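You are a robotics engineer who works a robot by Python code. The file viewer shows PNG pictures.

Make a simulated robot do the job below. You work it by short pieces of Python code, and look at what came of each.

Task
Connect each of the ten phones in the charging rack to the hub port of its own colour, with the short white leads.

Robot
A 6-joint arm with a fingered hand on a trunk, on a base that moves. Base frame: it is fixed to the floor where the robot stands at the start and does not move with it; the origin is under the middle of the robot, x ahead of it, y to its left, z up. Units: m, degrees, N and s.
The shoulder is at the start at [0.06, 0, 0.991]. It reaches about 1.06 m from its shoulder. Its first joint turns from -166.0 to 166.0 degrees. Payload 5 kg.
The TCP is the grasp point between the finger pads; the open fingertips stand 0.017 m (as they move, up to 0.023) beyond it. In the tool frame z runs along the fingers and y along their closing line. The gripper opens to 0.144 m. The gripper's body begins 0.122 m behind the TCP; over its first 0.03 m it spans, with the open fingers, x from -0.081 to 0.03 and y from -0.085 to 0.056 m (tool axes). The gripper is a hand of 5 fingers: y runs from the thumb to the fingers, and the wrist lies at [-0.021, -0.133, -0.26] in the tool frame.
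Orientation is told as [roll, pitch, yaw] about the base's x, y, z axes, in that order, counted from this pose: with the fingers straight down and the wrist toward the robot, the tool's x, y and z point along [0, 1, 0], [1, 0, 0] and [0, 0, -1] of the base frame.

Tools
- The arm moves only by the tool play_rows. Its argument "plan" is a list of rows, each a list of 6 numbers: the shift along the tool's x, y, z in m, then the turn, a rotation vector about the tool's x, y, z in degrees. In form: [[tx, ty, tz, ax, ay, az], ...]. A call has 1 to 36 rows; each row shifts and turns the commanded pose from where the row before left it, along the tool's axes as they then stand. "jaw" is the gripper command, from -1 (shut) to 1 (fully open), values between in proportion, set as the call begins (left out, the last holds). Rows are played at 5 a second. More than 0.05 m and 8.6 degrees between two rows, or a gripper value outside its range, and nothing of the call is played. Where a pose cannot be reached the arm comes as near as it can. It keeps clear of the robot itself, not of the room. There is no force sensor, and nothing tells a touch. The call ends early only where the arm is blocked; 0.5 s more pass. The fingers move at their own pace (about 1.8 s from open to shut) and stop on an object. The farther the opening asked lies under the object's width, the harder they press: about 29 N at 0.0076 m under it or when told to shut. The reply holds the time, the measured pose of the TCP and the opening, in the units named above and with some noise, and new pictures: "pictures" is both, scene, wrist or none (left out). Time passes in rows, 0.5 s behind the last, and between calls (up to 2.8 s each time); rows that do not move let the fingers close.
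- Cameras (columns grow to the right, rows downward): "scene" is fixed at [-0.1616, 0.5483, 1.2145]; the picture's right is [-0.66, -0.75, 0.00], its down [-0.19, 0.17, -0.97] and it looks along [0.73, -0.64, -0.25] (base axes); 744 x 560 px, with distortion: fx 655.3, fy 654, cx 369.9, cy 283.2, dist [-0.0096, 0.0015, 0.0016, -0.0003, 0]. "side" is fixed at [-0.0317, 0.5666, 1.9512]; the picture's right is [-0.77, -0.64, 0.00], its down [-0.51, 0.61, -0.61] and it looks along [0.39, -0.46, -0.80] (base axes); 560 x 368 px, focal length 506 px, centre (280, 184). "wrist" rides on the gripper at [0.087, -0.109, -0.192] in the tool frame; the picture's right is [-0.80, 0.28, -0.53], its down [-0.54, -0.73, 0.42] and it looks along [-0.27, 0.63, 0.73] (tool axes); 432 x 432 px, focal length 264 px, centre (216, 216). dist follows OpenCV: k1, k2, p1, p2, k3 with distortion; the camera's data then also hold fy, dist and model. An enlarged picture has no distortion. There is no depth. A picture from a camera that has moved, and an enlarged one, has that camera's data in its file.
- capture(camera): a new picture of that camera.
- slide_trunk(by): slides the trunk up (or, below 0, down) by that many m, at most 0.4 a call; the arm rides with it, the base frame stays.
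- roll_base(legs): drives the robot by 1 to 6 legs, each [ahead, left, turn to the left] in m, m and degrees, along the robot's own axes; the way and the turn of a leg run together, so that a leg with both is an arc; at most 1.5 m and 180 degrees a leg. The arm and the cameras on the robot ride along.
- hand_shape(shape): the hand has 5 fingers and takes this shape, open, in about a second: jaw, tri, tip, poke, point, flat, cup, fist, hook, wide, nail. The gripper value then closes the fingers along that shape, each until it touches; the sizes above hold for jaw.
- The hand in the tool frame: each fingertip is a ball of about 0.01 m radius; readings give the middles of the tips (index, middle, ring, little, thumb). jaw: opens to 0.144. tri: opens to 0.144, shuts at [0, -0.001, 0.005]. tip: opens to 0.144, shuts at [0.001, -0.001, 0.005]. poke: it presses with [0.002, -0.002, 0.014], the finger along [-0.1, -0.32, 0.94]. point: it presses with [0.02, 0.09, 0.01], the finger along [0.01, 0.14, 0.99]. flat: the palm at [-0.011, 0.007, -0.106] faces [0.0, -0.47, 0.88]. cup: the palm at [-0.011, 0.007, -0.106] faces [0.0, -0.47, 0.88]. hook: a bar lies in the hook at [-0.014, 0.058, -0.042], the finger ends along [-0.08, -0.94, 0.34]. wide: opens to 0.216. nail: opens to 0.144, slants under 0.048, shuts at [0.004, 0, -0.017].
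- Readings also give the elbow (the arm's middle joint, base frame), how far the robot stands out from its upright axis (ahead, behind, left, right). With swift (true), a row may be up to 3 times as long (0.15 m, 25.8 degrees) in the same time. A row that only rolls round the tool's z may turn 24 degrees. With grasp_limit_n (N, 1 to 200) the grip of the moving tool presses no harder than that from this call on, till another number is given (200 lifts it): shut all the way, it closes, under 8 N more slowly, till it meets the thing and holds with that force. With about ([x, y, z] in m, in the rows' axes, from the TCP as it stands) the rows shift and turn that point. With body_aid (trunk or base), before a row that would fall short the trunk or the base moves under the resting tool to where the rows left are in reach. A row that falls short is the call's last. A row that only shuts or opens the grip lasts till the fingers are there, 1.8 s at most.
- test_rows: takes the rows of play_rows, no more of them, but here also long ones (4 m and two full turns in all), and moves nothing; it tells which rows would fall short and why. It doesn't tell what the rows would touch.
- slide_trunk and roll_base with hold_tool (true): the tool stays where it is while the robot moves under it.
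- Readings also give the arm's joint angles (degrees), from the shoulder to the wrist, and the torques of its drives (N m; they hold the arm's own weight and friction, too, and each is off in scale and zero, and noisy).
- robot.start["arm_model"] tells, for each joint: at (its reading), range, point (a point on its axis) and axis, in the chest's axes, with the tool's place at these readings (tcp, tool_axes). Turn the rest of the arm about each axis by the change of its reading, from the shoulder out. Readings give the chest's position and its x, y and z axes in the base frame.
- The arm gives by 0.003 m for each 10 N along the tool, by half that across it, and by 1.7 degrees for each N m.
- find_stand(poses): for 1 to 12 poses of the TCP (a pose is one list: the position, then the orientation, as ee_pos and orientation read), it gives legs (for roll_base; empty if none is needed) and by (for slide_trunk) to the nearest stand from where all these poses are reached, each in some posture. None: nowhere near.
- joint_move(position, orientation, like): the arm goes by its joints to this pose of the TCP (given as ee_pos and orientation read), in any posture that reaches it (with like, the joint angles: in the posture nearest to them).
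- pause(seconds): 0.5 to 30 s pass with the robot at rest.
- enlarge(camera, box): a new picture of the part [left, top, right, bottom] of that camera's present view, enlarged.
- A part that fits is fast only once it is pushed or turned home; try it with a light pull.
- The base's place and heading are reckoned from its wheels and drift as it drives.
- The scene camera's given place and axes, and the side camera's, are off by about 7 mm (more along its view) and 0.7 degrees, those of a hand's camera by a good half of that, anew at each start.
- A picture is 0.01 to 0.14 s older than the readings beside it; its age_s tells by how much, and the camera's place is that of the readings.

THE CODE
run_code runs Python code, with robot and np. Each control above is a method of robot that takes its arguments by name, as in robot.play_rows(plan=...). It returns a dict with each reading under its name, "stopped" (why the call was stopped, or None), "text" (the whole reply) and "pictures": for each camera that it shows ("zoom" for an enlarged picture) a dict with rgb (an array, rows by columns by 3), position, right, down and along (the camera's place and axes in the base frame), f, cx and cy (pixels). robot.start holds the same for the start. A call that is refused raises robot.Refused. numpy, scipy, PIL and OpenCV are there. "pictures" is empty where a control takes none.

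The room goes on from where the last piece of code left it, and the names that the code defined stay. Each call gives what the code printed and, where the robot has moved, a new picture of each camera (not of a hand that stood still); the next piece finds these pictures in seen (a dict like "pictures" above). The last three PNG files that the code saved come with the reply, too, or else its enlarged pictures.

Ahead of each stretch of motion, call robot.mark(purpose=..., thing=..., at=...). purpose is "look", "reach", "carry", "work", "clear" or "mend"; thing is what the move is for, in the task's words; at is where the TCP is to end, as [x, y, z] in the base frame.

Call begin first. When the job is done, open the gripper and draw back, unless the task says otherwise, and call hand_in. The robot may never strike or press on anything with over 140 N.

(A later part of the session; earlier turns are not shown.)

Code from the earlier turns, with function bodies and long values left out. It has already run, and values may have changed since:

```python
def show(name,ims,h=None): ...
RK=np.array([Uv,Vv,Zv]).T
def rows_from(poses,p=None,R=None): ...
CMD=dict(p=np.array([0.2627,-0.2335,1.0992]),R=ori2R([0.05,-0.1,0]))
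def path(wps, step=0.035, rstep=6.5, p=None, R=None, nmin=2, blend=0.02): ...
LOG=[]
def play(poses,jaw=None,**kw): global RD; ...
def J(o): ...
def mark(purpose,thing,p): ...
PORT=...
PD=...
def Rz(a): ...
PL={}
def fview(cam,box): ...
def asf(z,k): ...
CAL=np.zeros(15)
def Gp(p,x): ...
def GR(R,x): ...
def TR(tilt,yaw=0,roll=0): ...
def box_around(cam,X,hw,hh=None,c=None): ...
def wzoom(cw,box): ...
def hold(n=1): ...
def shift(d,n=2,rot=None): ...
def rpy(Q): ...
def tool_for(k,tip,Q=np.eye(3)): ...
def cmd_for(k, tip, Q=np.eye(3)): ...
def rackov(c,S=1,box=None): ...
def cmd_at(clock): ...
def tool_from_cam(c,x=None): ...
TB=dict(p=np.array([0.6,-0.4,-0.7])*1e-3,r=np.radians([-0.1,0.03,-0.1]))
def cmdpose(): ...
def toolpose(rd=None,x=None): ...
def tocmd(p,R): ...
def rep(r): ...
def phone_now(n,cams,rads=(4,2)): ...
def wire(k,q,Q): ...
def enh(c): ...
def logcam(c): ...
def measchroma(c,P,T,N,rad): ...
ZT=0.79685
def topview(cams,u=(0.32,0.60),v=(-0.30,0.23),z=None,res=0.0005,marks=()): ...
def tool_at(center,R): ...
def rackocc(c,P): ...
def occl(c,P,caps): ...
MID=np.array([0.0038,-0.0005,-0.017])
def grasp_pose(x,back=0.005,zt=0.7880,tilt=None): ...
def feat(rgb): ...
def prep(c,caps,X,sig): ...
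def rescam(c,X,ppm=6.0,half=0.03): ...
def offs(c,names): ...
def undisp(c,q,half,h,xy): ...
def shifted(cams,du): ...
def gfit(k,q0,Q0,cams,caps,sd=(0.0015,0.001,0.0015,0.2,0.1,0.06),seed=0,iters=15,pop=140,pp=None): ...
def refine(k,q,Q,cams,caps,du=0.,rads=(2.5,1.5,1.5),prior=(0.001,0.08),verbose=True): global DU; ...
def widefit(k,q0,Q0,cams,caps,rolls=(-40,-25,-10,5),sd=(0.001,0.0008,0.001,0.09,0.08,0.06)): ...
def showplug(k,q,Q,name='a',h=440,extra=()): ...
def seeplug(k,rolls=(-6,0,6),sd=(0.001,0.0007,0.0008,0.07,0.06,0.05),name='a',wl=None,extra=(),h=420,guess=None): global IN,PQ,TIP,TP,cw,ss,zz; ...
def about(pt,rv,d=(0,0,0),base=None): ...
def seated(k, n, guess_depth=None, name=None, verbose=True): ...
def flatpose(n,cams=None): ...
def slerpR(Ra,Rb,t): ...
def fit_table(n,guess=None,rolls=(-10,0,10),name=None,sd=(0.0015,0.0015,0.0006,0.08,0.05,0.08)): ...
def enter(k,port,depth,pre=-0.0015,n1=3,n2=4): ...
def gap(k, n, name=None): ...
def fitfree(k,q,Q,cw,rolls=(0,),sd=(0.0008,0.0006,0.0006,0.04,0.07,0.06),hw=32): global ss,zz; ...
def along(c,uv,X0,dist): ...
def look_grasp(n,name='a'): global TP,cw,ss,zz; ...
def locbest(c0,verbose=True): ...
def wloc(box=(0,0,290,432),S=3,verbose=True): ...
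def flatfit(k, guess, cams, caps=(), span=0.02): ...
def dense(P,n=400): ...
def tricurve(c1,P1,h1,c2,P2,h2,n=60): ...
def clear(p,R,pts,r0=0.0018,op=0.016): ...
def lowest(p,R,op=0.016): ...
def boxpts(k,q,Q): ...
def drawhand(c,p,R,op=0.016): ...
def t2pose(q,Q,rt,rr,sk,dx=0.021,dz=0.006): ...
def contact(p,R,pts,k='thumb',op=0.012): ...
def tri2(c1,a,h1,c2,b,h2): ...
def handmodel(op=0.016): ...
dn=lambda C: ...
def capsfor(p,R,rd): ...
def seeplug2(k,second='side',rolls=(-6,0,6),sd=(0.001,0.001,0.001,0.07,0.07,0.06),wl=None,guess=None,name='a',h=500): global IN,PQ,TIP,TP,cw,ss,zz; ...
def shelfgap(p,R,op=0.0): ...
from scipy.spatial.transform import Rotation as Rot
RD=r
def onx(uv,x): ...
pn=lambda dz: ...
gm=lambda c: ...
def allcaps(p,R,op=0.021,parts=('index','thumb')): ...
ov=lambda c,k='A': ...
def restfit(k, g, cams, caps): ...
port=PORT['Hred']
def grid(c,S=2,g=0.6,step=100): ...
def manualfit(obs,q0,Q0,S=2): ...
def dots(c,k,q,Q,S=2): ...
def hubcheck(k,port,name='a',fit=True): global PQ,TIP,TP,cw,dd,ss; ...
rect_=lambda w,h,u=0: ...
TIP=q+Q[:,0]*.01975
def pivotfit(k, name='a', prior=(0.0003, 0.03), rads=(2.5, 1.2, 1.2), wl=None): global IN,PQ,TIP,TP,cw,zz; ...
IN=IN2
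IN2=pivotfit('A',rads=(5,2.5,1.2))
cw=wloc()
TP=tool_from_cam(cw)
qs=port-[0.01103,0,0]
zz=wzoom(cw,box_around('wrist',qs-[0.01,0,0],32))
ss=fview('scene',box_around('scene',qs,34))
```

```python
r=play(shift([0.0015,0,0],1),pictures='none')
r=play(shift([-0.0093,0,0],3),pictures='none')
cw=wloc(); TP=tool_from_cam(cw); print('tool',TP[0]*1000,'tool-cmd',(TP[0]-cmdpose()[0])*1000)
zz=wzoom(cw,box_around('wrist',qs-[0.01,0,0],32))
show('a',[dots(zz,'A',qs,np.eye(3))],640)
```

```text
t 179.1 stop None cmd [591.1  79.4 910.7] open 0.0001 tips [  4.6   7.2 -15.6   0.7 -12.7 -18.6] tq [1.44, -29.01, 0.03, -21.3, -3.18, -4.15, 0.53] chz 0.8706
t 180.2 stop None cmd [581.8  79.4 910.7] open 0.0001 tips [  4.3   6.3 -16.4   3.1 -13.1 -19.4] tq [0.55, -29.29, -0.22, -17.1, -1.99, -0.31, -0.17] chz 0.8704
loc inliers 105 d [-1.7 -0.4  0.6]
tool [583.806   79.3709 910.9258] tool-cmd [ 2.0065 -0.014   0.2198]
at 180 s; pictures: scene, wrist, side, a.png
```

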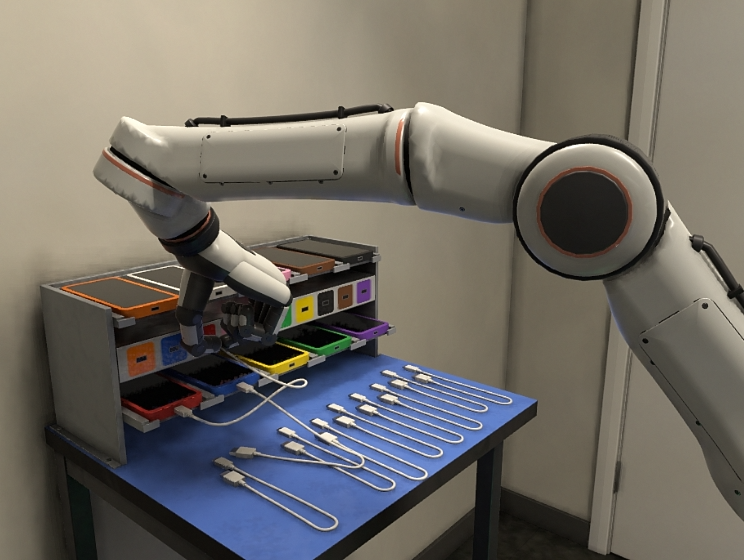

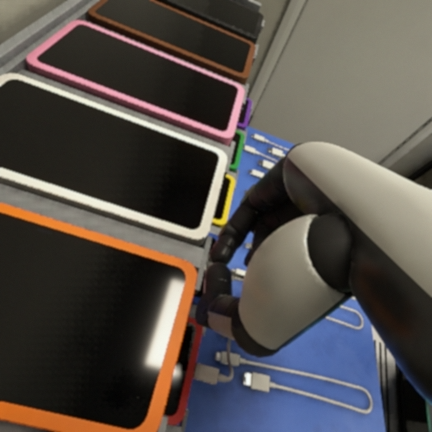

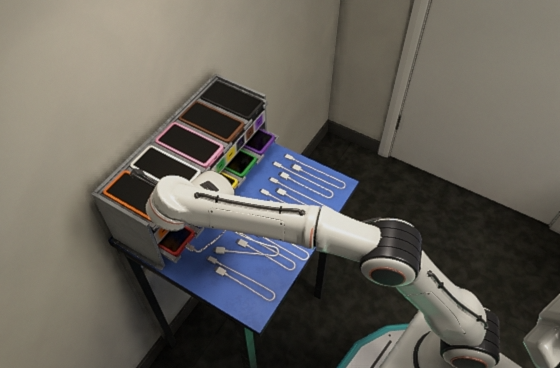

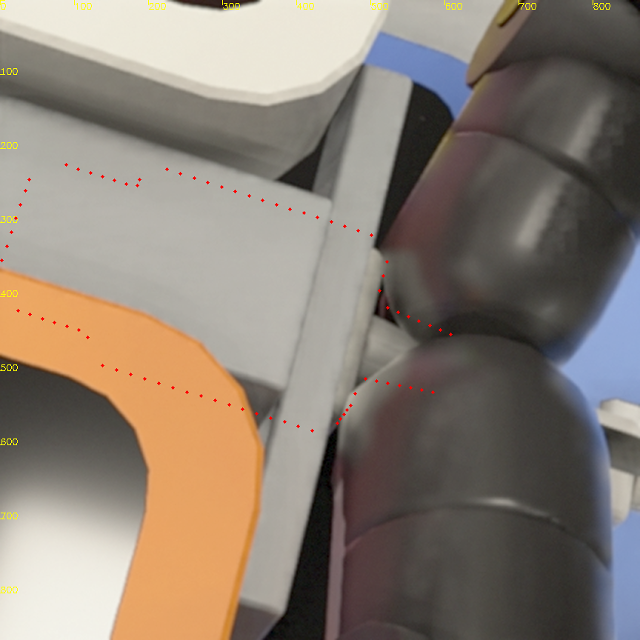

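```python
import inspect
names=['cmdpose','tocmd','TR','path','play','hold','shift','J','mark','grasp_pose','wloc','seeplug2','pivotfit','cmd_for','tool_for','enter','hubcheck','flatfit','restfit','clear','shelfgap','allcaps','phone_now','topview','dots','ov','box_around','wzoom','fview','show','enh','overlay','capsfor','refine','widefit','fitfree','manualfit','plugpts','drawhand','tricurve','contact','lowest','handmodel']
s=fview('scene',[0,0,744,560]); d=fview('side',[0,0,560,368])
show('a',[s],800); show('b',[d],700)
print(RD['text'][:1500])
print(cmdpose()[0], rpy(cmdpose()[1]))
print(MID)
print({k:np.round(v,4) for k,v in PL.items()} if isinstance(PL,dict) else PL)
```

```text
clock: 180.2
ee_pos: [0.5658, 0.1602, 0.9139]
orientation: [15.7, 3.4, -88.7]
opening: 0.0001
shape: nail
fingertips: [[0.0043, 0.0063, -0.0164], [-0.0124, -0.0054, -0.0775], [-0.0371, -0.0086, -0.0883], [-0.0518, -0.0096, -0.0954], [0.0031, -0.0131, -0.0194]]
joint angles: [-25.8, 31.8, 0.0, 61.5, -71.2, 108.3, 86.9]
joint torques: [0.55, -29.29, -0.22, -17.1, -1.99, -0.31, -0.17]
elbow: [0.0964, 0.0952, 1.1512]
joints allow a turn about the tool's z of: [30.0, -90.0]
trunk travel left (down, up): [-0.28, 0.31]
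robot x, y, heading: [-0.1599, -0.0015, -0.3]
stands out: [0.765, 0.319, 0.333, 0.319]
chest position: [-0.1582, 0.0007, 0.8704]
chest axes: [[1.0, -0.0008, -0.0015], [0.0008, 1.0, -0.001], [0.0015, 0.001, 1.0]]
[0.5818 0.0794 0.9107] [-176.7  -15.6   -7.5]
[ 0.0038 -0.0005 -0.017 ]
{'A0': array([0.4802, 0.2096, 1.078 ]), 'A1': array([0.483 , 0.1446, 0.0239]), 'A2': array([0.5201, 0.0971, 0.38  ]), 'A3': array([0.4826, 0.0484, 0.0027]), 'A4': array([ 0.4675,  0.0021, -0.0271]), 'A5': array([ 0.4825, -0.049 ,  0.0029]), 'A6': array([ 0.4825, -0.0977,  0.004 ]), 'A7': array([ 0.4825, -0.1464,  0.0045]), 'A8': array([ 0.5051, -0.2007, -0.0046]), 'A9': array([ 0.4902, -0.2442,  0.0129]), 'C0': array([ 0.562 ,  0.1533, -0.0913]), 'C1': array([0.5223, 0.1282, 0.0572]), 'C2': array([0.5413, 0.07  , 0.0349]), 'C3': array([ 0.5226,  0.0244, -0.    ]), 'C4': array([ 0.5067, -0.023 , -0.0271]), 'C5': array([ 0.5225, -0.0729,  0.0035]), 'C6': array([ 0.5225, -0.1216,  0.0018]), 'C7': array([ 0.5225, -0.1704,  0.0001]), 'C8': array([ 0.5448, -0.2251, -0.0103]), 'C9': array([ 0.5305, -0.2677,  0.0136])}
at 180 s; pictures: a.png, b.png
```

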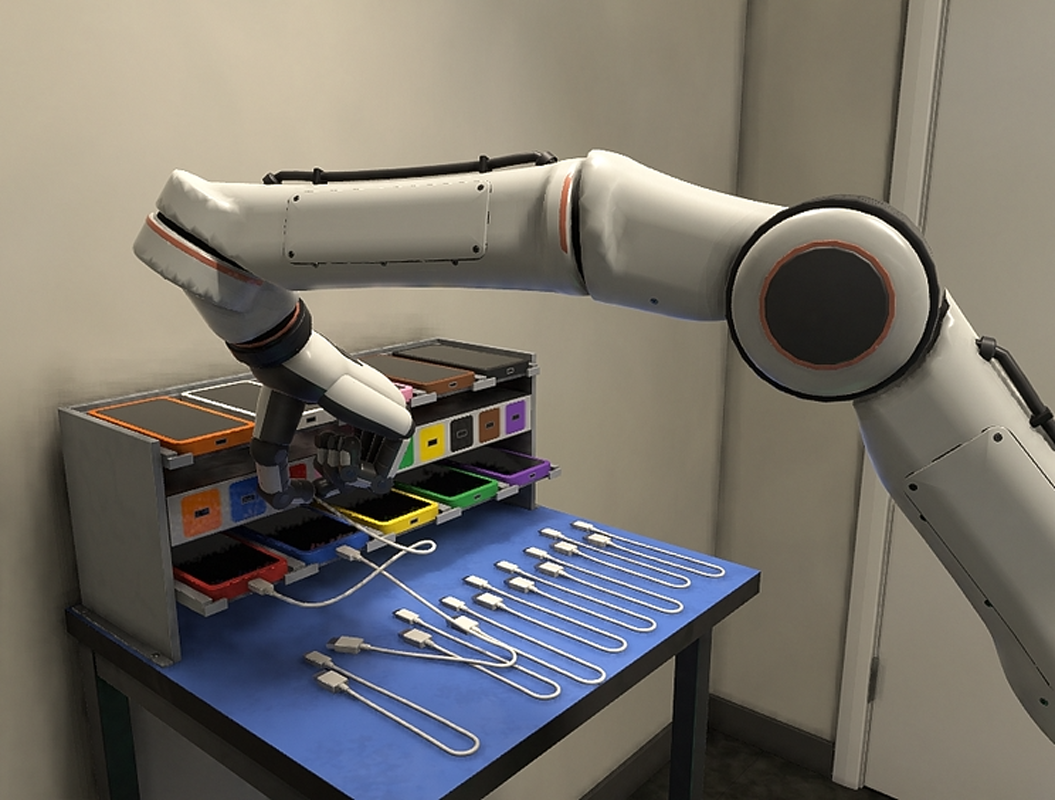

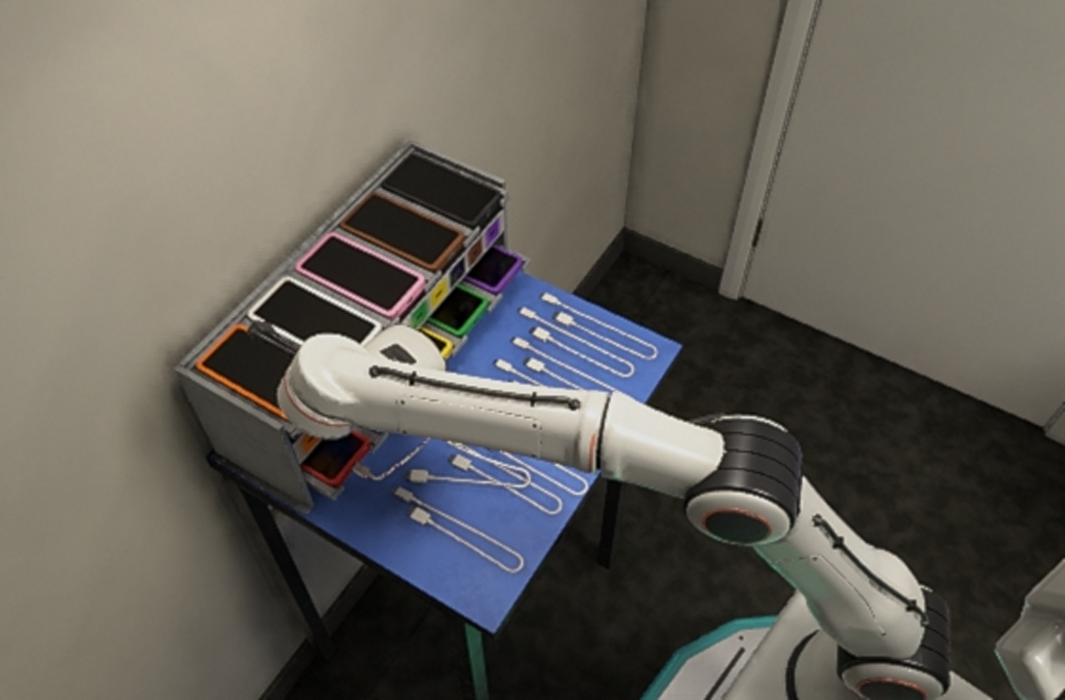

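```python
import time
IN_A=(IN[0].copy(),IN[1].copy()); print(np.round(IN[0]*1e3,2),rpy(TR(15)@IN[1]))
def plugline(name,k,ext=0.06):
    P=PORT[name]; return np.array([P-[x,0,0] for x in np.arange(0.026,0.026+ext,0.002)])
def plugbox(name,k):
    P=PORT[name]; D=PD[k]
    return np.array([P+[-x,y,z] for x in np.arange(0,0.0221,0.002) for y in np.linspace(-D['w'],D['w'],5) for z in (-D['h'],D['h'])])
for nm in ['Hblue','Horange']:
    p,R=tool_for('A',PORT[nm]+[0.0087,0,0])
    print(nm,np.round(p*1e3,1),'shelf',shelfgap(p,R))
    for nb in ['Hred','Horange','Hblue']:
        if nb!=nm: print('  nb',nb,clear(p,R,plugline(nb,'A'),op=0.0),clear(p,R,plugbox(nb,'A'),r0=0,op=0.0))
for k,(P,r) in handmodel(0.0).items():
    X=p+P@R.T-(PORT['Horange']); print(k,np.round(X[::10]*1e3).tolist(),np.round(r[::10]*1e3).tolist())
```

```text
[23.95 -3.27 -6.85] [-3.3 -0.1  4.8]
Hblue [583.3 124.7 912.1] shelf {'index': 23.2, 'thumb': 14.0, 'middle': 36.2, 'ring': 61.5, 'little': 82.2, 'palm': 37.9}
  nb Hred {'index': 6.2, 'thumb': 43.2, 'middle': 15.0, 'ring': 19.5, 'little': 41.1, 'palm': 73.7} {'index': 8.0, 'thumb': 38.1, 'middle': 35.5, 'ring': 61.7, 'little': 88.5, 'palm': 79.4}
  nb Horange {'index': 46.6, 'thumb': 2.0, 'middle': 45.8, 'ring': 37.4, 'little': 43.2, 'palm': 95.9} {'index': 41.8, 'thumb': 4.3, 'middle': 51.1, 'ring': 63.8, 'little': 83.4, 'palm': 106.1}
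Horange [583.3 170.8 912.1] shelf {'index': 20.6, 'thumb': 6.2, 'middle': 36.6, 'ring': 60.8, 'little': 80.1, 'palm': 37.9}
  nb Hred {'index': 36.9, 'thumb': 89.2, 'middle': 43.4, 'ring': 52.8, 'little': 74.1, 'palm': 84.0} {'index': 35.8, 'thumb': 83.6, 'middle': 54.9, 'ring': 78.5, 'little': 108.5, 'palm': 85.2}
  nb Hblue {'index': 6.2, 'thumb': 43.2, 'middle': 15.0, 'ring': 19.5, 'little': 41.1, 'palm': 73.7} {'index': 8.0, 'thumb': 38.1, 'middle': 35.5, 'ring': 61.7, 'little': 88.5, 'palm': 79.4}
index [[-34.0, -13.0, 3.0], [-38.0, -34.0, 16.0], [-46.0, -59.0, 40.0], [-56.0, -63.0, 85.0]] [10.0, 12.0, 13.0, 14.0]
thumb [[-33.0, 10.0, 5.0], [-37.0, 43.0, 19.0], [-45.0, 50.0, 54.0], [-60.0, 40.0, 106.0]] [11.0, 15.0, 17.0, 26.0]
middle [[-60.0, 3.0, 49.0], [-60.0, -10.0, 19.0], [-69.0, -42.0, 30.0], [-81.0, -57.0, 79.0]] [10.0, 12.0, 13.0, 14.0]
ring [[-86.0, 10.0, 55.0], [-85.0, 1.0, 25.0], [-93.0, -32.0, 30.0], [-105.0, -52.0, 76.0]] [10.0, 12.0, 13.0, 14.0]
little [[-104.0, 13.0, 60.0], [-106.0, 7.0, 33.0], [-119.0, -18.0, 32.0], [-127.0, -36.0, 73.0]] [9.0, 11.0, 12.0, 13.0]
palm [[-57.0, -50.0, 95.0], [-64.0, 24.0, 135.0], [-117.0, 29.0, 121.0], [-126.0, -39.0, 83.0]] [18.0, 26.0, 26.0, 18.0]
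at 180 s; pictures: none, as the robot has not moved
```

```python
p0,R0_=cmdpose()
hov=tocmd(np.array([0.44,0.145,0.94]),TR(8,0,-2.5))
mark('clear','red lead',hov[0])
w1=(CMD['p']+RK@np.array([-0.006,0,0.028]),CMD['R']); w2=(CMD['p']+RK@np.array([-0.06,0.025,0.045]),slerpR(CMD['R'],hov[1],0.5))
r=play(hold(2)+path([w1,w2,hov],step=0.028),jaw=J(0.018))
s=fview('scene',[60,270,420,540]); d=fview('side',[80,130,330,294]); cw=wloc()
show('a',[s],800); show('b',[d],700); show('c',[cw],800)
```

```text
t 183.1 stop None cmd [440. 145. 940.] open 0.0185 tips [  4.6  20.6 -16.5   3.1 -21.2 -17.3] tq [0.75, -24.08, 0.25, -17.12, -2.49, -0.67, 0.03] chz 0.8719
loc inliers 346 d [-0.8  0.6  2.8]
at 183 s; pictures: scene, wrist, side, a.png, b.png, c.png
```

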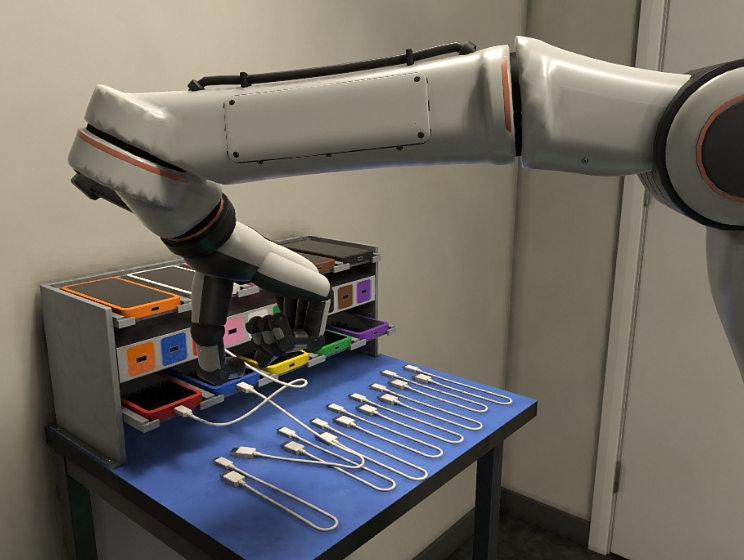

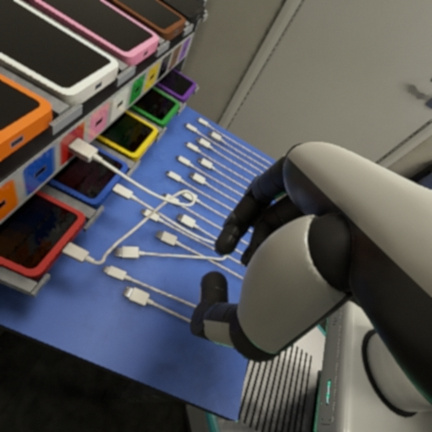

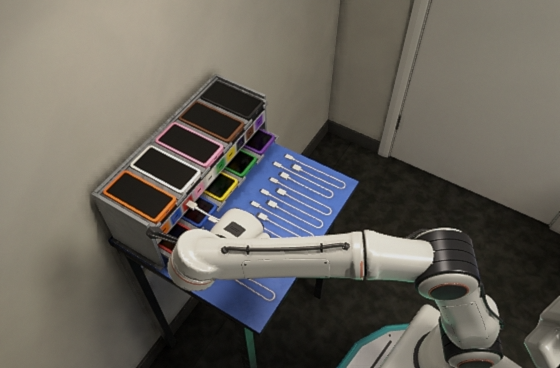

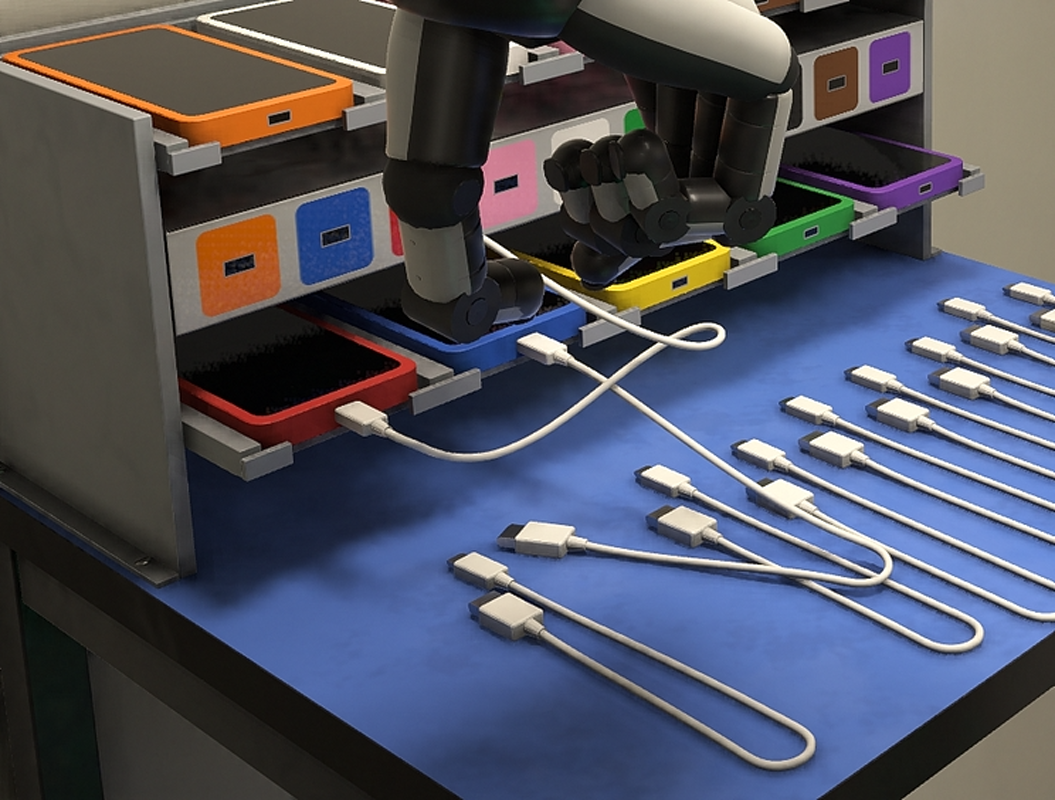

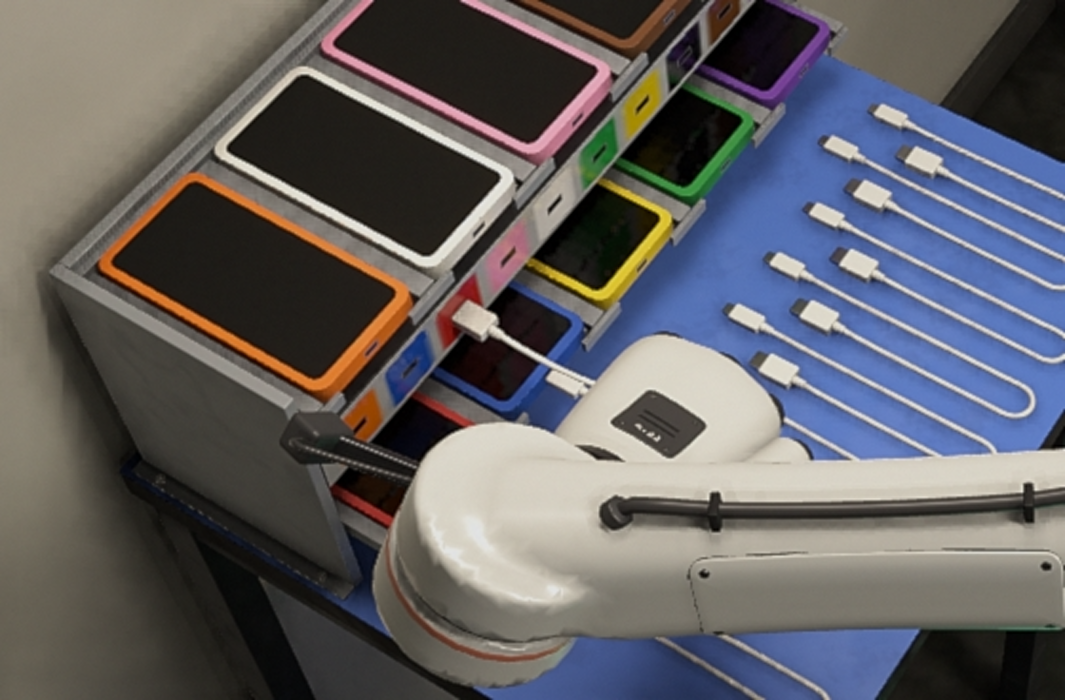

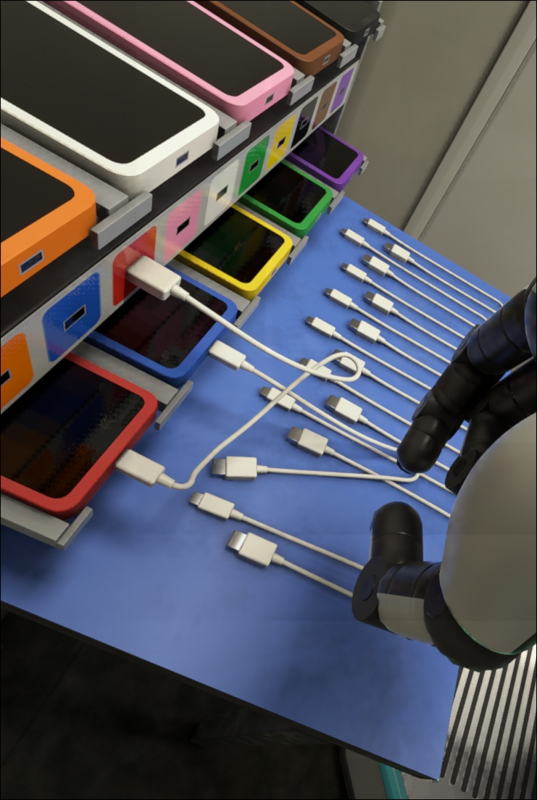

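```python
z1=wzoom(cw,box_around('wrist',PORT['Hred']-[0.011,0,0],24)); z2=fview('side',box_around('side',PORT['Hred']-[0.011,0,0],18)); z3=wzoom(cw,box_around('wrist',PORT['Pred']-[0.011,0,0],24)); z4=fview('scene',box_around('scene',PORT['Pred']-[0.011,0,0],24))
I3=np.eye(3)
show('a',[dots(z1,'A',PORT['Hred']-[0.011,0,0],I3),dots(z2,'A',PORT['Hred']-[0.011,0,0],I3)],500)
show('b',[dots(z3,'C',PORT['Pred']-[0.011,0,0],I3),dots(z4,'C',PORT['Pred']-[0.011,0,0],I3)],500)
zw=wzoom(cw,[50,130,250,330]); show('c',[zw],900)
```

```text
at 183 s; pictures: a.png, b.png, c.png
```

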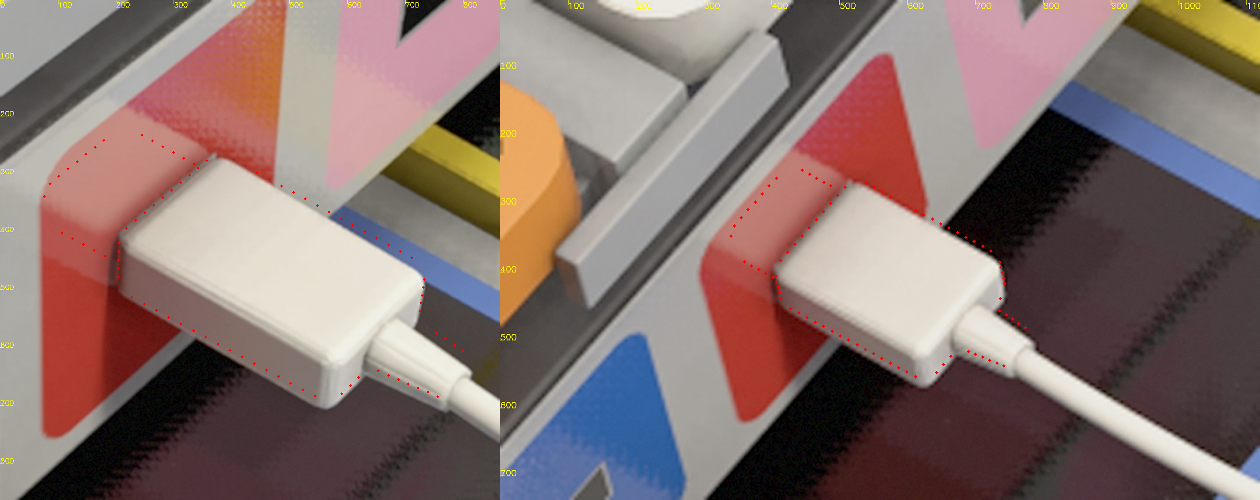

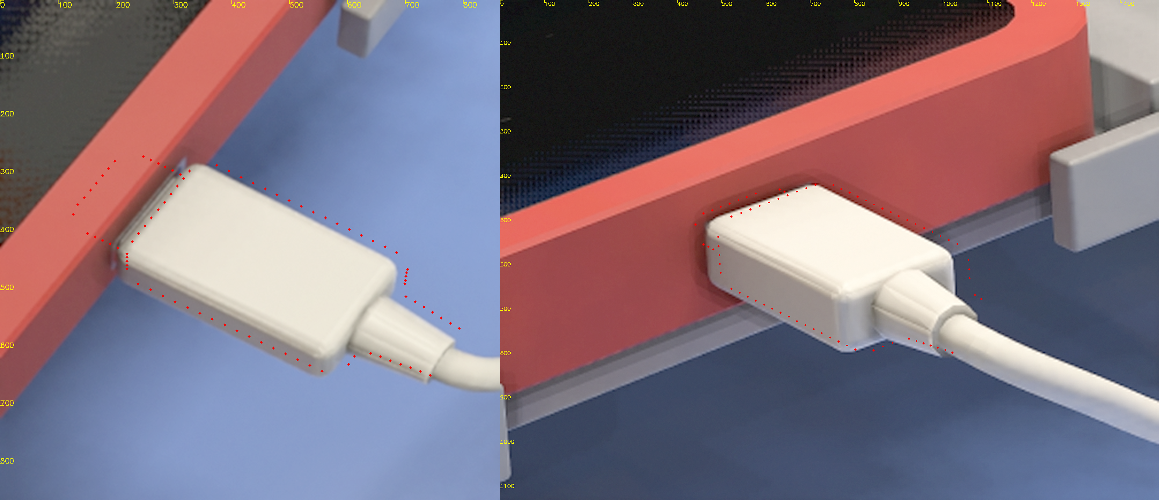

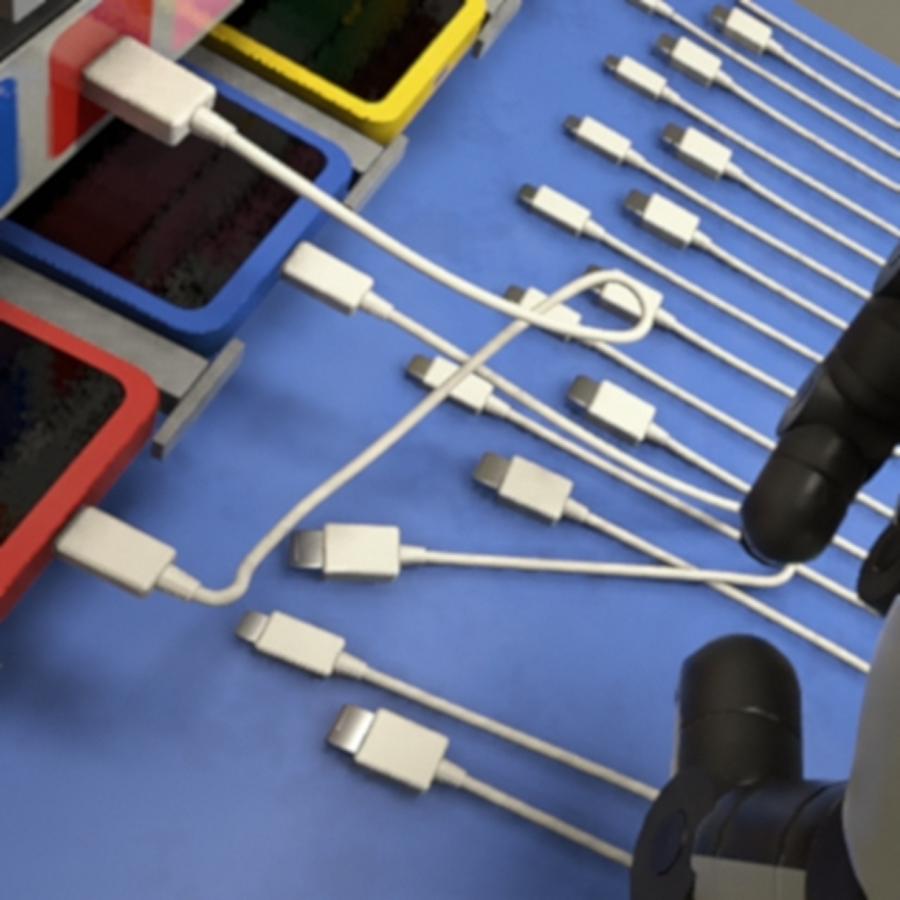

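```python
Rw=[(195,592),(222,596),(243,582),(258,555),(300,510),(370,455),(450,385),(520,322),(575,288),(612,274),(643,290),(650,318),(630,335),(580,333),(520,312),(440,275),(340,212),(235,140)]
Rs=[(388,433),(420,449),(465,458),(520,444),(570,412),(620,375),(670,340),(705,326),(722,333),(712,346),(680,343),(630,325),(570,295),(520,262),(488,238)]
red=tricurve(s,Rs,800,zw,Rw,900,n=30); print(np.round(red*1000).astype(int).tolist())
print('len',np.linalg.norm(np.diff(red,axis=0),axis=1).sum())
Bs=[(570,360),(620,392),(690,440),(760,490),(820,522),(865,540),(888,562),(880,579),(845,582),(780,570),(680,558),(588,545)]
Bw=[(392,315),(470,360),(560,420),(650,472),(740,503),(790,530),(800,560),(780,578),(720,577),(600,568),(510,562),(425,555)]
blue=tricurve(s,Bs,800,zw,Bw,900,n=30); print(np.round(blue*1000).astype(int).tolist())
print('len',np.linalg.norm(np.diff(blue,axis=0),axis=1).sum())
# yaw reach
for P in [(0.46,0.12),(0.46,-0.05),(0.46,-0.22)]:
    o=[]
    for yaw in (-90,-70,-50,-35,60,90,120):
        t=tocmd(np.array([P[0],P[1],0.79]),TR(8,yaw,-2.5))
        r=robot.test_rows(plan=rows_from([t])); o.append((yaw,r['text'][:60].replace('\n',' ')))
    print(P,o)
```

```text
[[544, 154, 865], [538, 149, 860], [538, 139, 853], [539, 128, 846], [538, 117, 842], [536, 108, 841], [533, 99, 842], [529, 91, 845], [526, 83, 849], [523, 75, 853], [520, 68, 858], [518, 60, 862], [515, 51, 866], [511, 44, 870], [507, 37, 875], [502, 30, 880], [496, 23, 883], [481, 25, 884], [482, 36, 880], [487, 44, 884], [493, 50, 888], [502, 54, 890], [510, 58, 893], [518, 62, 896], [526, 66, 900], [534, 70, 905], [542, 73, 909], [550, 76, 914], [558, 80, 919], [565, 83, 924]]
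len 0.29322159981874796
[[542, 60, 866], [533, 56, 861], [523, 54, 857], [512, 52, 854], [501, 51, 850], [490, 49, 847], [480, 47, 843], [471, 45, 838], [463, 42, 833], [456, 37, 827], [448, 33, 822], [440, 29, 817], [431, 25, 814], [423, 21, 811], [413, 18, 809], [400, 18, 809], [388, 24, 807], [390, 31, 801], [397, 38, 802], [407, 43, 802], [417, 46, 802], [426, 50, 802], [435, 54, 802], [445, 59, 802], [454, 64, 802], [464, 68, 801], [474, 73, 801], [484, 77, 800], [494, 82, 800], [503, 86, 801]]
len 0.31188702045238237
(0.46, 0.12) [(-90, 'would fall short: row 1 (row 1: joint 5 at its end (1 is at '), (-70, 'every row is in reach fingertips at the last pose, as now be'), (-50, 'every row is in reach fingertips at the last pose, as now be'), (-35, 'every row is in reach fingertips at the last pose, as now be'), (60, 'every row is in reach fingertips at the last pose, as now be'), (90, 'every row is in reach fingertips at the last pose, as now be'), (120, 'every row is in reach fingertips at the last pose, as now be')]
(0.46, -0.05) [(-90, 'every row is in reach fingertips at the last pose, as now be'), (-70, 'every row is in reach fingertips at the last pose, as now be'), (-50, 'every row is in reach fingertips at the last pose, as now be'), (-35, 'every row is in reach fingertips at the last pose, as now be'), (60, 'every row is in reach fingertips at the last pose, as now be'), (90, 'every row is in reach fingertips at the last pose, as now be'), (120, 'every row is in reach fingertips at the last pose, as now be')]
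(0.46, -0.22) [(-90, 'would fall short: row 1 (row 1: joint 5 at its end (1 is at '), (-70, 'every row is in reach fingertips at the last pose, as now be'), (-50, 'every row is in reach fingertips at the last pose, as now be'), (-35, 'every row is in reach fingertips at the last pose, as now be'), (60, 'every row is in reach fingertips at the last pose, as now be'), (90, 'every row is in reach fingertips at the last pose, as now be'), (120, 'every row is in reach fingertips at the last pose, as now be')]
at 183 s; pictures: scene, wrist, side
```

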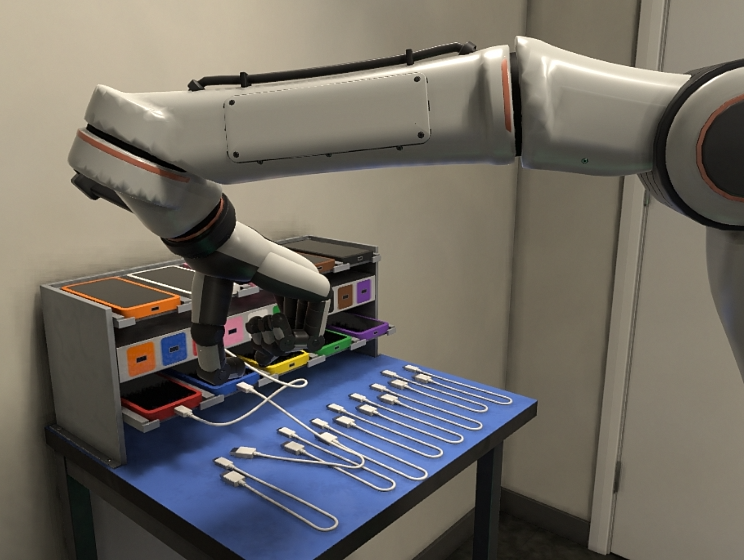

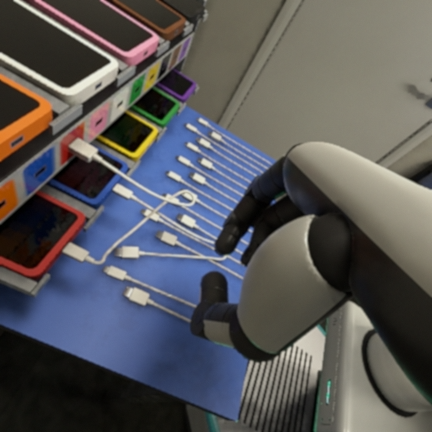

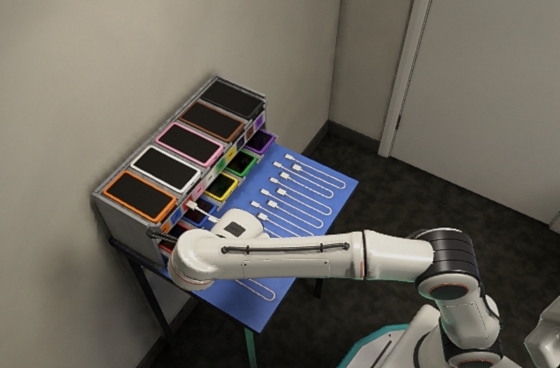

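```python
def skew(v):
    K=np.zeros(v.shape[:-1]+(3,3)); K[...,0,1]=-v[...,2];K[...,0,2]=v[...,1];K[...,1,0]=v[...,2];K[...,1,2]=-v[...,0];K[...,2,0]=-v[...,1];K[...,2,1]=v[...,0]; return K
def expJ(ph):
    t=np.linalg.norm(ph,axis=1)[:,None,None]+1e-9; K=skew(ph); K2=K@K; I=np.eye(3)
    return I+np.sin(t)/t*K+(1-np.cos(t))/t**2*K2, I+(1-np.cos(t))/t**2*K+(t-np.sin(t))/t**3*K2
PAR=dict(EI=6e-4,GJ=4e-4,My=2.5e-3,Mt=2.5e-3,w=0.15,mA=0.05,mC=0.03,mu=0.6,hard=0.0)
FLIP=np.diag([-1.,-1,1])
class Lead:
    N=26; L=0.305
    def __init__(s,held,qh,yaw,par=None,du=0.04,wid=0.0242):
        # held plug at qh (centre) with yaw; hairpin on the table
        s.par=dict(PAR,**(par or {})); s.held=held; s.free='C' if held=='A' else 'A'; N=s.N; s.l=s.L/N
        r=wid/2; a=(s.L-np.pi*r-du)/2; first=a if held=='A' else a+du; sg=1 if held=='A' else -1
        sm=(np.arange(N)+.5)*s.l; th=np.r_[0,np.clip((sm-first)/r,0,np.pi),np.pi]*sg
        s.ph=np.zeros((N+1,3)); s.ph[:,2]=np.diff(th); s.pp=s.ph.copy(); s.p0=s.ph.copy()
        s.q=np.array(qh,float); s.Q=Rz(np.radians(yaw)); s.setfree(); s.Nf=np.zeros(len(s.rad)); s.X=s.fk(s.ph)[2]
        for _ in range(2): s.step(s.q,s.Q)
    def setfree(s):
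        D=PD[s.free]; N=s.N
        s.loc=np.array([[0.019+x,y*sy,z*sz] for x,y,z in ((-.0105,D['w']-.0005,D['h']),(.0105,D['w']-.0005,D['h']),(.0105+D['ml'],D['mw'],D['mh'])) for sy in (-1,1) for sz in (-1,1)])
        s.rad=np.r_[np.full(N,.0018),np.zeros(12)]; m=s.par['m'+s.free]
        s.W=np.r_[np.full(N,s.par['w']*s.l),np.full(8,m/8),np.zeros(4)]
        s.mask=(np.r_[np.arange(N),np.full(12,N)][:,None]>=np.arange(N+1)[None])[...,None,None]
    def fk(s,ph):
        E,Jl=expJ(ph); R=s.Q@FLIP; x=s.q-s.Q[:,0]*0.019; Rs=np.empty((s.N+2,3,3)); Rs[0]=R
        for j in range(s.N+1): Rs[j+1]=Rs[j]@E[j]
        xs=x+np.r_[np.zeros((1,3)),np.cumsum(Rs[1:-1,:,0]*s.l,0)]
        return xs,Rs,np.r_[xs[1:],xs[-1]+s.loc@Rs[-1].T],Rs[:-1]@Jl
    def step(s,q,Q,it=14,ext=None):
        P=s.par; s.q=np.array(q,float); s.Q=Q; X0=s.X.copy(); ph=s.ph.copy(); kb=P['EI']/s.l; kt=P['GJ']/s.l; kc=40.; kh=P['hard']/s.l; n=3*(s.N+1); act=None
        for i in range(it):
            xs,Rs,X,Ax=s.fk(ph)
            Jp=-(skew(X[:,None]-xs[None])@Ax[None])*s.mask; Jp=Jp.transpose(0,2,1,3).reshape(len(X),3,n)
            e=ph-s.pp; wb=np.minimum(kb,P['My']/(np.linalg.norm(e[:,1:],axis=1)+1e-9)); wt=np.minimum(kt,P['Mt']/(np.abs(e[:,0])+1e-9)); w=np.c_[wt,wb,wb]
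            g=(w*e+kh*(ph-s.p0)).ravel(); H=np.diag(w.ravel()+kh+1e-4)
            d=X-X0; wf=P['mu']*s.Nf/np.sqrt(d[:,0]**2+d[:,1]**2+1e-8)
            Wd=np.c_[wf,wf,np.zeros(len(X))]+0.02; F=Wd*d; F[:,2]+=s.W
            if ext is not None: f_,k_=ext(X); F-=f_; Wd=Wd+k_
            Jf=Jp.reshape(-1,n); g=g+Jf.T@F.ravel(); H=H+Jf.T@(Jf*(Wd.ravel()[:,None]+0.15))
            gap=X[:,2]-s.rad-ZT; Jz=Jp[:,2]; act=gap<0 if act is None else act
            for _ in range(6):
                dl=np.linalg.solve(H+kc*Jz[act].T@Jz[act],-g-kc*Jz[act].T@gap[act]); ng=gap+Jz@dl; a2=ng<0
                if (a2==act).all(): break
                act=a2
            ph=ph+(dl*min(1,0.15/(np.abs(dl).max()+1e-9))).reshape(-1,3); s.Nf=.5*s.Nf+.5*np.minimum(kc*np.maximum(-ng,0),0.2)
        e=ph-s.pp; nb=np.linalg.norm(e[:,1:],axis=1)+1e-9; s.pp[:,1:]+=e[:,1:]*np.maximum(0,1-P['My']/kb/nb)[:,None]; s.pp[:,0]+=np.sign(e[:,0])*np.maximum(0,np.abs(e[:,0])-P['Mt']/kt)
        s.ph=ph; s.xs,s.Rs,s.X,_=s.fk(ph); s.fq=s.xs[-1]+s.Rs[-1][:,0]*0.019; s.fQ=s.Rs[-1]
    def go(s,wps,ds=0.006,dr=3,ext=None):
        for q,Q in wps:
            q=np.array(q,float); Q=Rz(np.radians(Q)) if np.isscalar(Q) else Q
            q0,Q0=s.q.copy(),s.Q.copy(); rv=Rot.from_matrix(Q@Q0.T).as_rotvec(); n=int(max(np.linalg.norm(q-q0)/ds,np.degrees(np.linalg.norm(rv))/dr,1))
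            for t in np.arange(1,n+1)/n: s.step(q0+(q-q0)*t,Rot.from_rotvec(rv*t).as_matrix()@Q0,ext=ext)
        for _ in range(3): s.step(s.q,s.Q,ext=ext)
        return s
    def info(s): return np.round(s.fq*1e3).astype(int).tolist(),rpy(s.fQ).tolist(),'apex',np.round(s.xs[np.argmin(s.xs[:,0])]*1e3).astype(int).tolist()
t=time.time(); l=Lead('C',[0.5413,0.070,ZT+0.0034],2); print(l.info(),time.time()-t)
for i,(c,r) in enumerate(LOG):
    p=Gp(c['p']@RK,CAL)+TB['p']; R=Rot.from_rotvec(TB['r']).as_matrix()@GR(RK.T@c['R'],CAL)
    if i<60: print(i,r['clock'],np.round(p*1e3).astype(int),rpy(R@np.diag([1,-1,-1])),r['opening'])
```

```text
([500, 93, 801], [-0.0, -1.1, 2.0], 'apex', [356, 80, 799]) 0.022273540496826172
0 9.7 [502 150 866] [ -0.2 -34.9   0.2] 0.0228
1 12.9 [546 155 827] [  0.3 -30.1  -7.1] 0.0309
2 14.8 [556 155 811] [ -0.1 -29.9  -7. ] 0.0241
3 16.3 [556 155 811] [ -0.1 -29.9  -7. ] 0.0028
4 17.4 [552 155 828] [ -0.1 -29.9  -7. ] 0.0
5 21.0 [548 155 822] [ -0.1 -22.   -5.3] 0.025
6 22.7 [559 153 796] [ -0.  -21.9  -5.2] 0.0251
7 23.3 [559 153 792] [ -0.  -21.9  -5.2] 0.0251
8 25.0 [559 153 792] [ -0.  -21.9  -5.2] 0.0049
9 27.0 [559 153 788] [ -0.  -21.9  -5.2] 0.0171
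10 27.7 [559 153 788] [ -0.  -21.9  -5.2] 0.0064
11 29.0 [545 153 809] [ -0.  -21.9  -5.2] 0.0058
12 29.8 [545 153 809] [ -0.  -21.9  -5.2] 0.0054
13 31.4 [548 153 859] [  7.8 -23.3  -5.5] 0.0048
14 34.0 [556 153 860] [  6.8 -24.3  -4.4] 0.0044
15 35.4 [551 153 860] [  6.8 -24.3  -4.4] 0.0031
16 36.6 [550 153 859] [  1.8 -18.9   2.4] 0.0031
17 38.3 [557 153 859] [  1.8 -18.9   2.4] 0.0023
18 41.3 [559 148 796] [ -0. -21.  -9.] 0.0028
19 43.2 [559 148 796] [ -0. -21.  -9.] 0.0203
20 44.6 [553 147 788] [ -0. -22.  -1.] 0.0206
21 45.9 [553 147 788] [ -0. -22.  -1.] 0.008
22 47.5 [545 148 806] [ -0. -22.  -1.] 0.0053
23 50.0 [547 157 857] [ 27.9 -13.5  -6.6] 0.0044
24 51.8 [554 157 857] [ 27.9 -13.5  -6.6] 0.004
25 52.6 [556 157 857] [ 27.9 -13.5  -6.6] 0.003
26 53.7 [558 157 857] [ 27.9 -13.5  -6.6] 0.0014
27 54.7 [557 158 858] [ 32.8 -11.9  -7.2] 0.0011
28 55.9 [562 158 858] [ 32.8 -11.9  -7.2] 0.001
29 56.5 [563 158 858] [ 32.8 -11.9  -7.2] 0.001
30 57.7 [558 158 858] [ 32.8 -11.9  -7.2] 0.0007
31 59.5 [558 158 858] [ 32.8 -11.9  -7.2] 0.02
32 60.7 [532 159 888] [ 32.8 -11.9  -7.2] 0.02
33 63.4 [539  69 788] [ -0. -22.   2.] 0.0197
34 65.7 [539  69 788] [ -0. -22.   2.] 0.0054
35 67.2 [537  69 812] [ -0. -22.   2.] 0.0046
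36 68.6 [550  58 858] [ -1.2 -22.2  -3.1] 0.0046
37 70.6 [557  58 859] [  0.4 -22.7  -0.9] 0.0045
38 71.6 [559  58 859] [  0.4 -22.7  -0.9] 0.0047
39 72.9 [561  60 859] [  1.1 -22.7  -6.7] 0.0046
40 74.2 [563  60 859] [  1.1 -22.7  -6.7] 0.0038
41 75.3 [566  59 859] [  1.1 -22.7  -6.7] 0.0033
42 76.0 [568  59 859] [  1.1 -22.7  -6.7] 0.0033
43 77.3 [561  59 859] [  1.1 -22.7  -6.7] 0.0032
44 79.2 [562  59 859] [  1.1 -22.7  -6.7] 0.0256
45 80.4 [526  69 899] [  1.1 -22.7  -6.7] 0.0255
46 84.2 [524 179 788] [  0.  -24.    8.8] 0.025
47 85.1 [524 179 788] [  0.  -24.    8.8] 0.0096
48 86.7 [507 200 792] [  0. -24.   4.] 0.0002
49 88.0 [507 200 792] [  0. -24.   4.] 0.0241
50 89.6 [524 236 800] [  0. -24.   5.] 0.0241
51 90.8 [530 201 800] [  0. -24.  10.] 0.024
52 91.9 [533 198 788] [  0. -24.  17.] 0.0251
53 93.2 [533 198 788] [  0. -24.  17.] 0.011
54 94.7 [521 198 808] [  0. -24.   5.] 0.0079
55 96.3 [513 198 820] [ -0. -22.  -2.] 0.0074
56 98.9 [581  79 920] [ -0.3 -27.3  -3.5] 0.0065
57 100.5 [599  79 920] [  2.3 -27.4  -5.6] 0.0068
58 102.2 [602  79 919] [  2.5 -28.9  -6.7] 0.0001
59 106.4 [525 100 900] [-11.7 -31.5   1.2] 0.0163
at 183 s; pictures: none, as the robot has not moved
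```

```python
def simblue(par):
    l=Lead('C',[0.5413,0.070,ZT+0.0034],2,par)
    l.go([([0.539,0.070,0.824],2),([0.552,0.058,0.866],-1),([0.5624,0.0583,0.8658],0)])
    return l
def cdist(l,obs):
    from scipy.spatial import cKDTree
    return np.sqrt(np.mean(cKDTree(dense(l.xs,300)).query(obs)[0]**2))*1e3
t=time.time()
for par in [dict(),dict(My=1e-3,Mt=1e-3),dict(My=5e-3,Mt=5e-3),dict(EI=2e-4,GJ=1.5e-4),dict(EI=2e-4,GJ=1.5e-4,My=1e-2,Mt=1e-2),dict(EI=6e-4,GJ=4e-4,My=1e-1,Mt=1e-1),dict(EI=1e-4,GJ=1e-4,My=1e-1,Mt=1e-1),dict(Mt=1e-3),dict(mu=1.0),dict(mA=0.1,mC=0.06),dict(w=0.25,mA=.03,mC=.02)]:
    l=simblue(par); print(par,l.info(),round(cdist(l,blue),1))
print(time.time()-t)
```

```text
{} ([521, 99, 801], [-4.9, 1.5, 23.7], 'apex', [391, 35, 799]) 5.9
{'My': 0.001, 'Mt': 0.001} ([521, 100, 801], [-1.1, -0.1, 22.6], 'apex', [391, 36, 799]) 7.6
{'My': 0.005, 'Mt': 0.005} ([514, 95, 804], [-8.1, 13.3, 16.6], 'apex', [379, 49, 832]) 24.5
{'EI': 0.0002, 'GJ': 0.00015} ([514, 98, 801], [-1.6, 0.4, 29.2], 'apex', [395, 17, 799]) 4.9
{'EI': 0.0002, 'GJ': 0.00015, 'My': 0.01, 'Mt': 0.01} ([514, 98, 801], [-1.6, 0.4, 29.2], 'apex', [396, 16, 799]) 5.0
{'EI': 0.0006, 'GJ': 0.0004, 'My': 0.1, 'Mt': 0.1} ([514, 95, 804], [-8.1, 13.3, 16.6], 'apex', [379, 49, 832]) 24.5
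{'EI': 0.0001, 'GJ': 0.0001, 'My': 0.1, 'Mt': 0.1} ([510, 98, 801], [-0.9, -0.2, 25.8], 'apex', [397, 11, 799]) 6.6
{'Mt': 0.001} ([520, 98, 801], [-0.9, 0.2, 24.8], 'apex', [392, 31, 799]) 4.3
{'mu': 1.0} ([513, 95, 801], [-7.5, 1.4, 34.1], 'apex', [397, 8, 799]) 9.9
{'mA': 0.1, 'mC': 0.06} ([511, 94, 800], [-3.3, 1.5, 36.1], 'apex', [400, 1, 799]) 12.8
{'w': 0.25, 'mA': 0.03, 'mC': 0.02} ([530, 98, 801], [-4.2, 0.8, 12.4], 'apex', [390, 61, 798]) 16.3
1.745535135269165
at 183 s; pictures: none, as the robot has not moved
```

```python
rs=np.random.RandomState(1); res=[]
t=time.time()
while time.time()-t<40:
    EI=np.exp(rs.uniform(np.log(1.5e-4),np.log(1.5e-3))); My=np.exp(rs.uniform(np.log(8e-4),np.log(8e-3))); m=np.exp(rs.uniform(np.log(.025),np.log(.1)))
    par=dict(EI=EI,GJ=EI*rs.uniform(.4,1.1),My=My,Mt=My*np.exp(rs.uniform(-.9,.7)),mA=m,mC=m*rs.uniform(.5,.9),mu=rs.uniform(.3,1.),hard=EI*rs.choice([0,0.05,0.2]))
    l=simblue(par); e=rpy(l.fQ); c=cdist(l,blue)
    sc=np.sum(((l.fq[:2]-[.5201,.0971])/.002)**2)+((e[2]-21.8)/2)**2+(c/2.5)**2+(e[0]/3)**2+(e[1]/2)**2
    res.append((sc,par,l.info(),c))
res.sort(key=lambda r:r[0]); print(len(res))
for r in res[:12]: print(round(r[0],1),{k:float('%.2g'%v) for k,v in r[1].items()},r[2],round(r[3],1))
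ENS=[r[1] for r in res[:8]]
```

```text
250
5.7 {'EI': 0.0011, 'GJ': 0.00067, 'My': 0.0024, 'Mt': 0.0011, 'mA': 0.043, 'mC': 0.024, 'mu': 0.85, 'hard': 0.0} ([521, 97, 801], [-0.0, 0.8, 22.2], 'apex', [390, 36, 802]) 5.6
7.4 {'EI': 0.00046, 'GJ': 0.00045, 'My': 0.0021, 'Mt': 0.0012, 'mA': 0.055, 'mC': 0.038, 'mu': 0.51, 'hard': 0.0} ([521, 99, 801], [-1.4, 0.4, 24.1], 'apex', [392, 34, 798]) 5.5
7.4 {'EI': 0.00022, 'GJ': 0.00017, 'My': 0.0011, 'Mt': 0.00045, 'mA': 0.03, 'mC': 0.027, 'mu': 0.88, 'hard': 4.5e-05} ([519, 99, 801], [-1.3, 0.3, 25.4], 'apex', [392, 29, 799]) 4.3
7.7 {'EI': 0.00052, 'GJ': 0.00023, 'My': 0.0012, 'Mt': 0.00052, 'mA': 0.057, 'mC': 0.029, 'mu': 0.58, 'hard': 0.0001} ([519, 98, 801], [-3.0, 1.8, 24.9], 'apex', [390, 31, 803]) 4.2
8.1 {'EI': 0.00021, 'GJ': 0.00018, 'My': 0.0012, 'Mt': 0.002, 'mA': 0.032, 'mC': 0.029, 'mu': 0.8, 'hard': 1e-05} ([520, 99, 801], [-1.2, 0.3, 23.0], 'apex', [391, 34, 799]) 6.5
8.7 {'EI': 0.00028, 'GJ': 0.00013, 'My': 0.0054, 'Mt': 0.0047, 'mA': 0.054, 'mC': 0.043, 'mu': 0.43, 'hard': 0.0} ([519, 99, 801], [-1.7, 0.8, 24.2], 'apex', [391, 32, 802]) 6.0
9.1 {'EI': 0.00022, 'GJ': 0.00013, 'My': 0.0012, 'Mt': 0.0011, 'mA': 0.053, 'mC': 0.042, 'mu': 0.43, 'hard': 0.0} ([520, 100, 801], [-0.8, 0.1, 22.9], 'apex', [391, 34, 799]) 6.7
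9.2 {'EI': 0.00025, 'GJ': 0.00013, 'My': 0.0013, 'Mt': 0.0012, 'mA': 0.064, 'mC': 0.057, 'mu': 0.4, 'hard': 0.0} ([518, 99, 800], [-0.8, 0.2, 25.4], 'apex', [392, 28, 799]) 4.9
9.5 {'EI': 0.00037, 'GJ': 0.0004, 'My': 0.0014, 'Mt': 0.00075, 'mA': 0.065, 'mC': 0.054, 'mu': 0.46, 'hard': 7.4e-05} ([519, 99, 801], [-2.9, 1.1, 26.4], 'apex', [393, 28, 799]) 3.6
9.5 {'EI': 0.00017, 'GJ': 0.00017, 'My': 0.0018, 'Mt': 0.0013, 'mA': 0.028, 'mC': 0.023, 'mu': 0.82, 'hard': 3.3e-05} ([519, 99, 801], [-5.0, 0.7, 24.5], 'apex', [392, 30, 799]) 4.9
9.5 {'EI': 0.00017, 'GJ': 0.00018, 'My': 0.0046, 'Mt': 0.0058, 'mA': 0.071, 'mC': 0.039, 'mu': 0.31, 'hard': 8.7e-06} ([518, 100, 800], [-1.6, 0.5, 25.3], 'apex', [393, 28, 799]) 4.6
9.8 {'EI': 0.00062, 'GJ': 0.00043, 'My': 0.0021, 'Mt': 0.0017, 'mA': 0.071, 'mC': 0.046, 'mu': 0.41, 'hard': 0.0} ([522, 99, 800], [-1.8, 0.8, 22.6], 'apex', [391, 37, 799]) 6.8
at 183 s; pictures: none, as the robot has not moved
```

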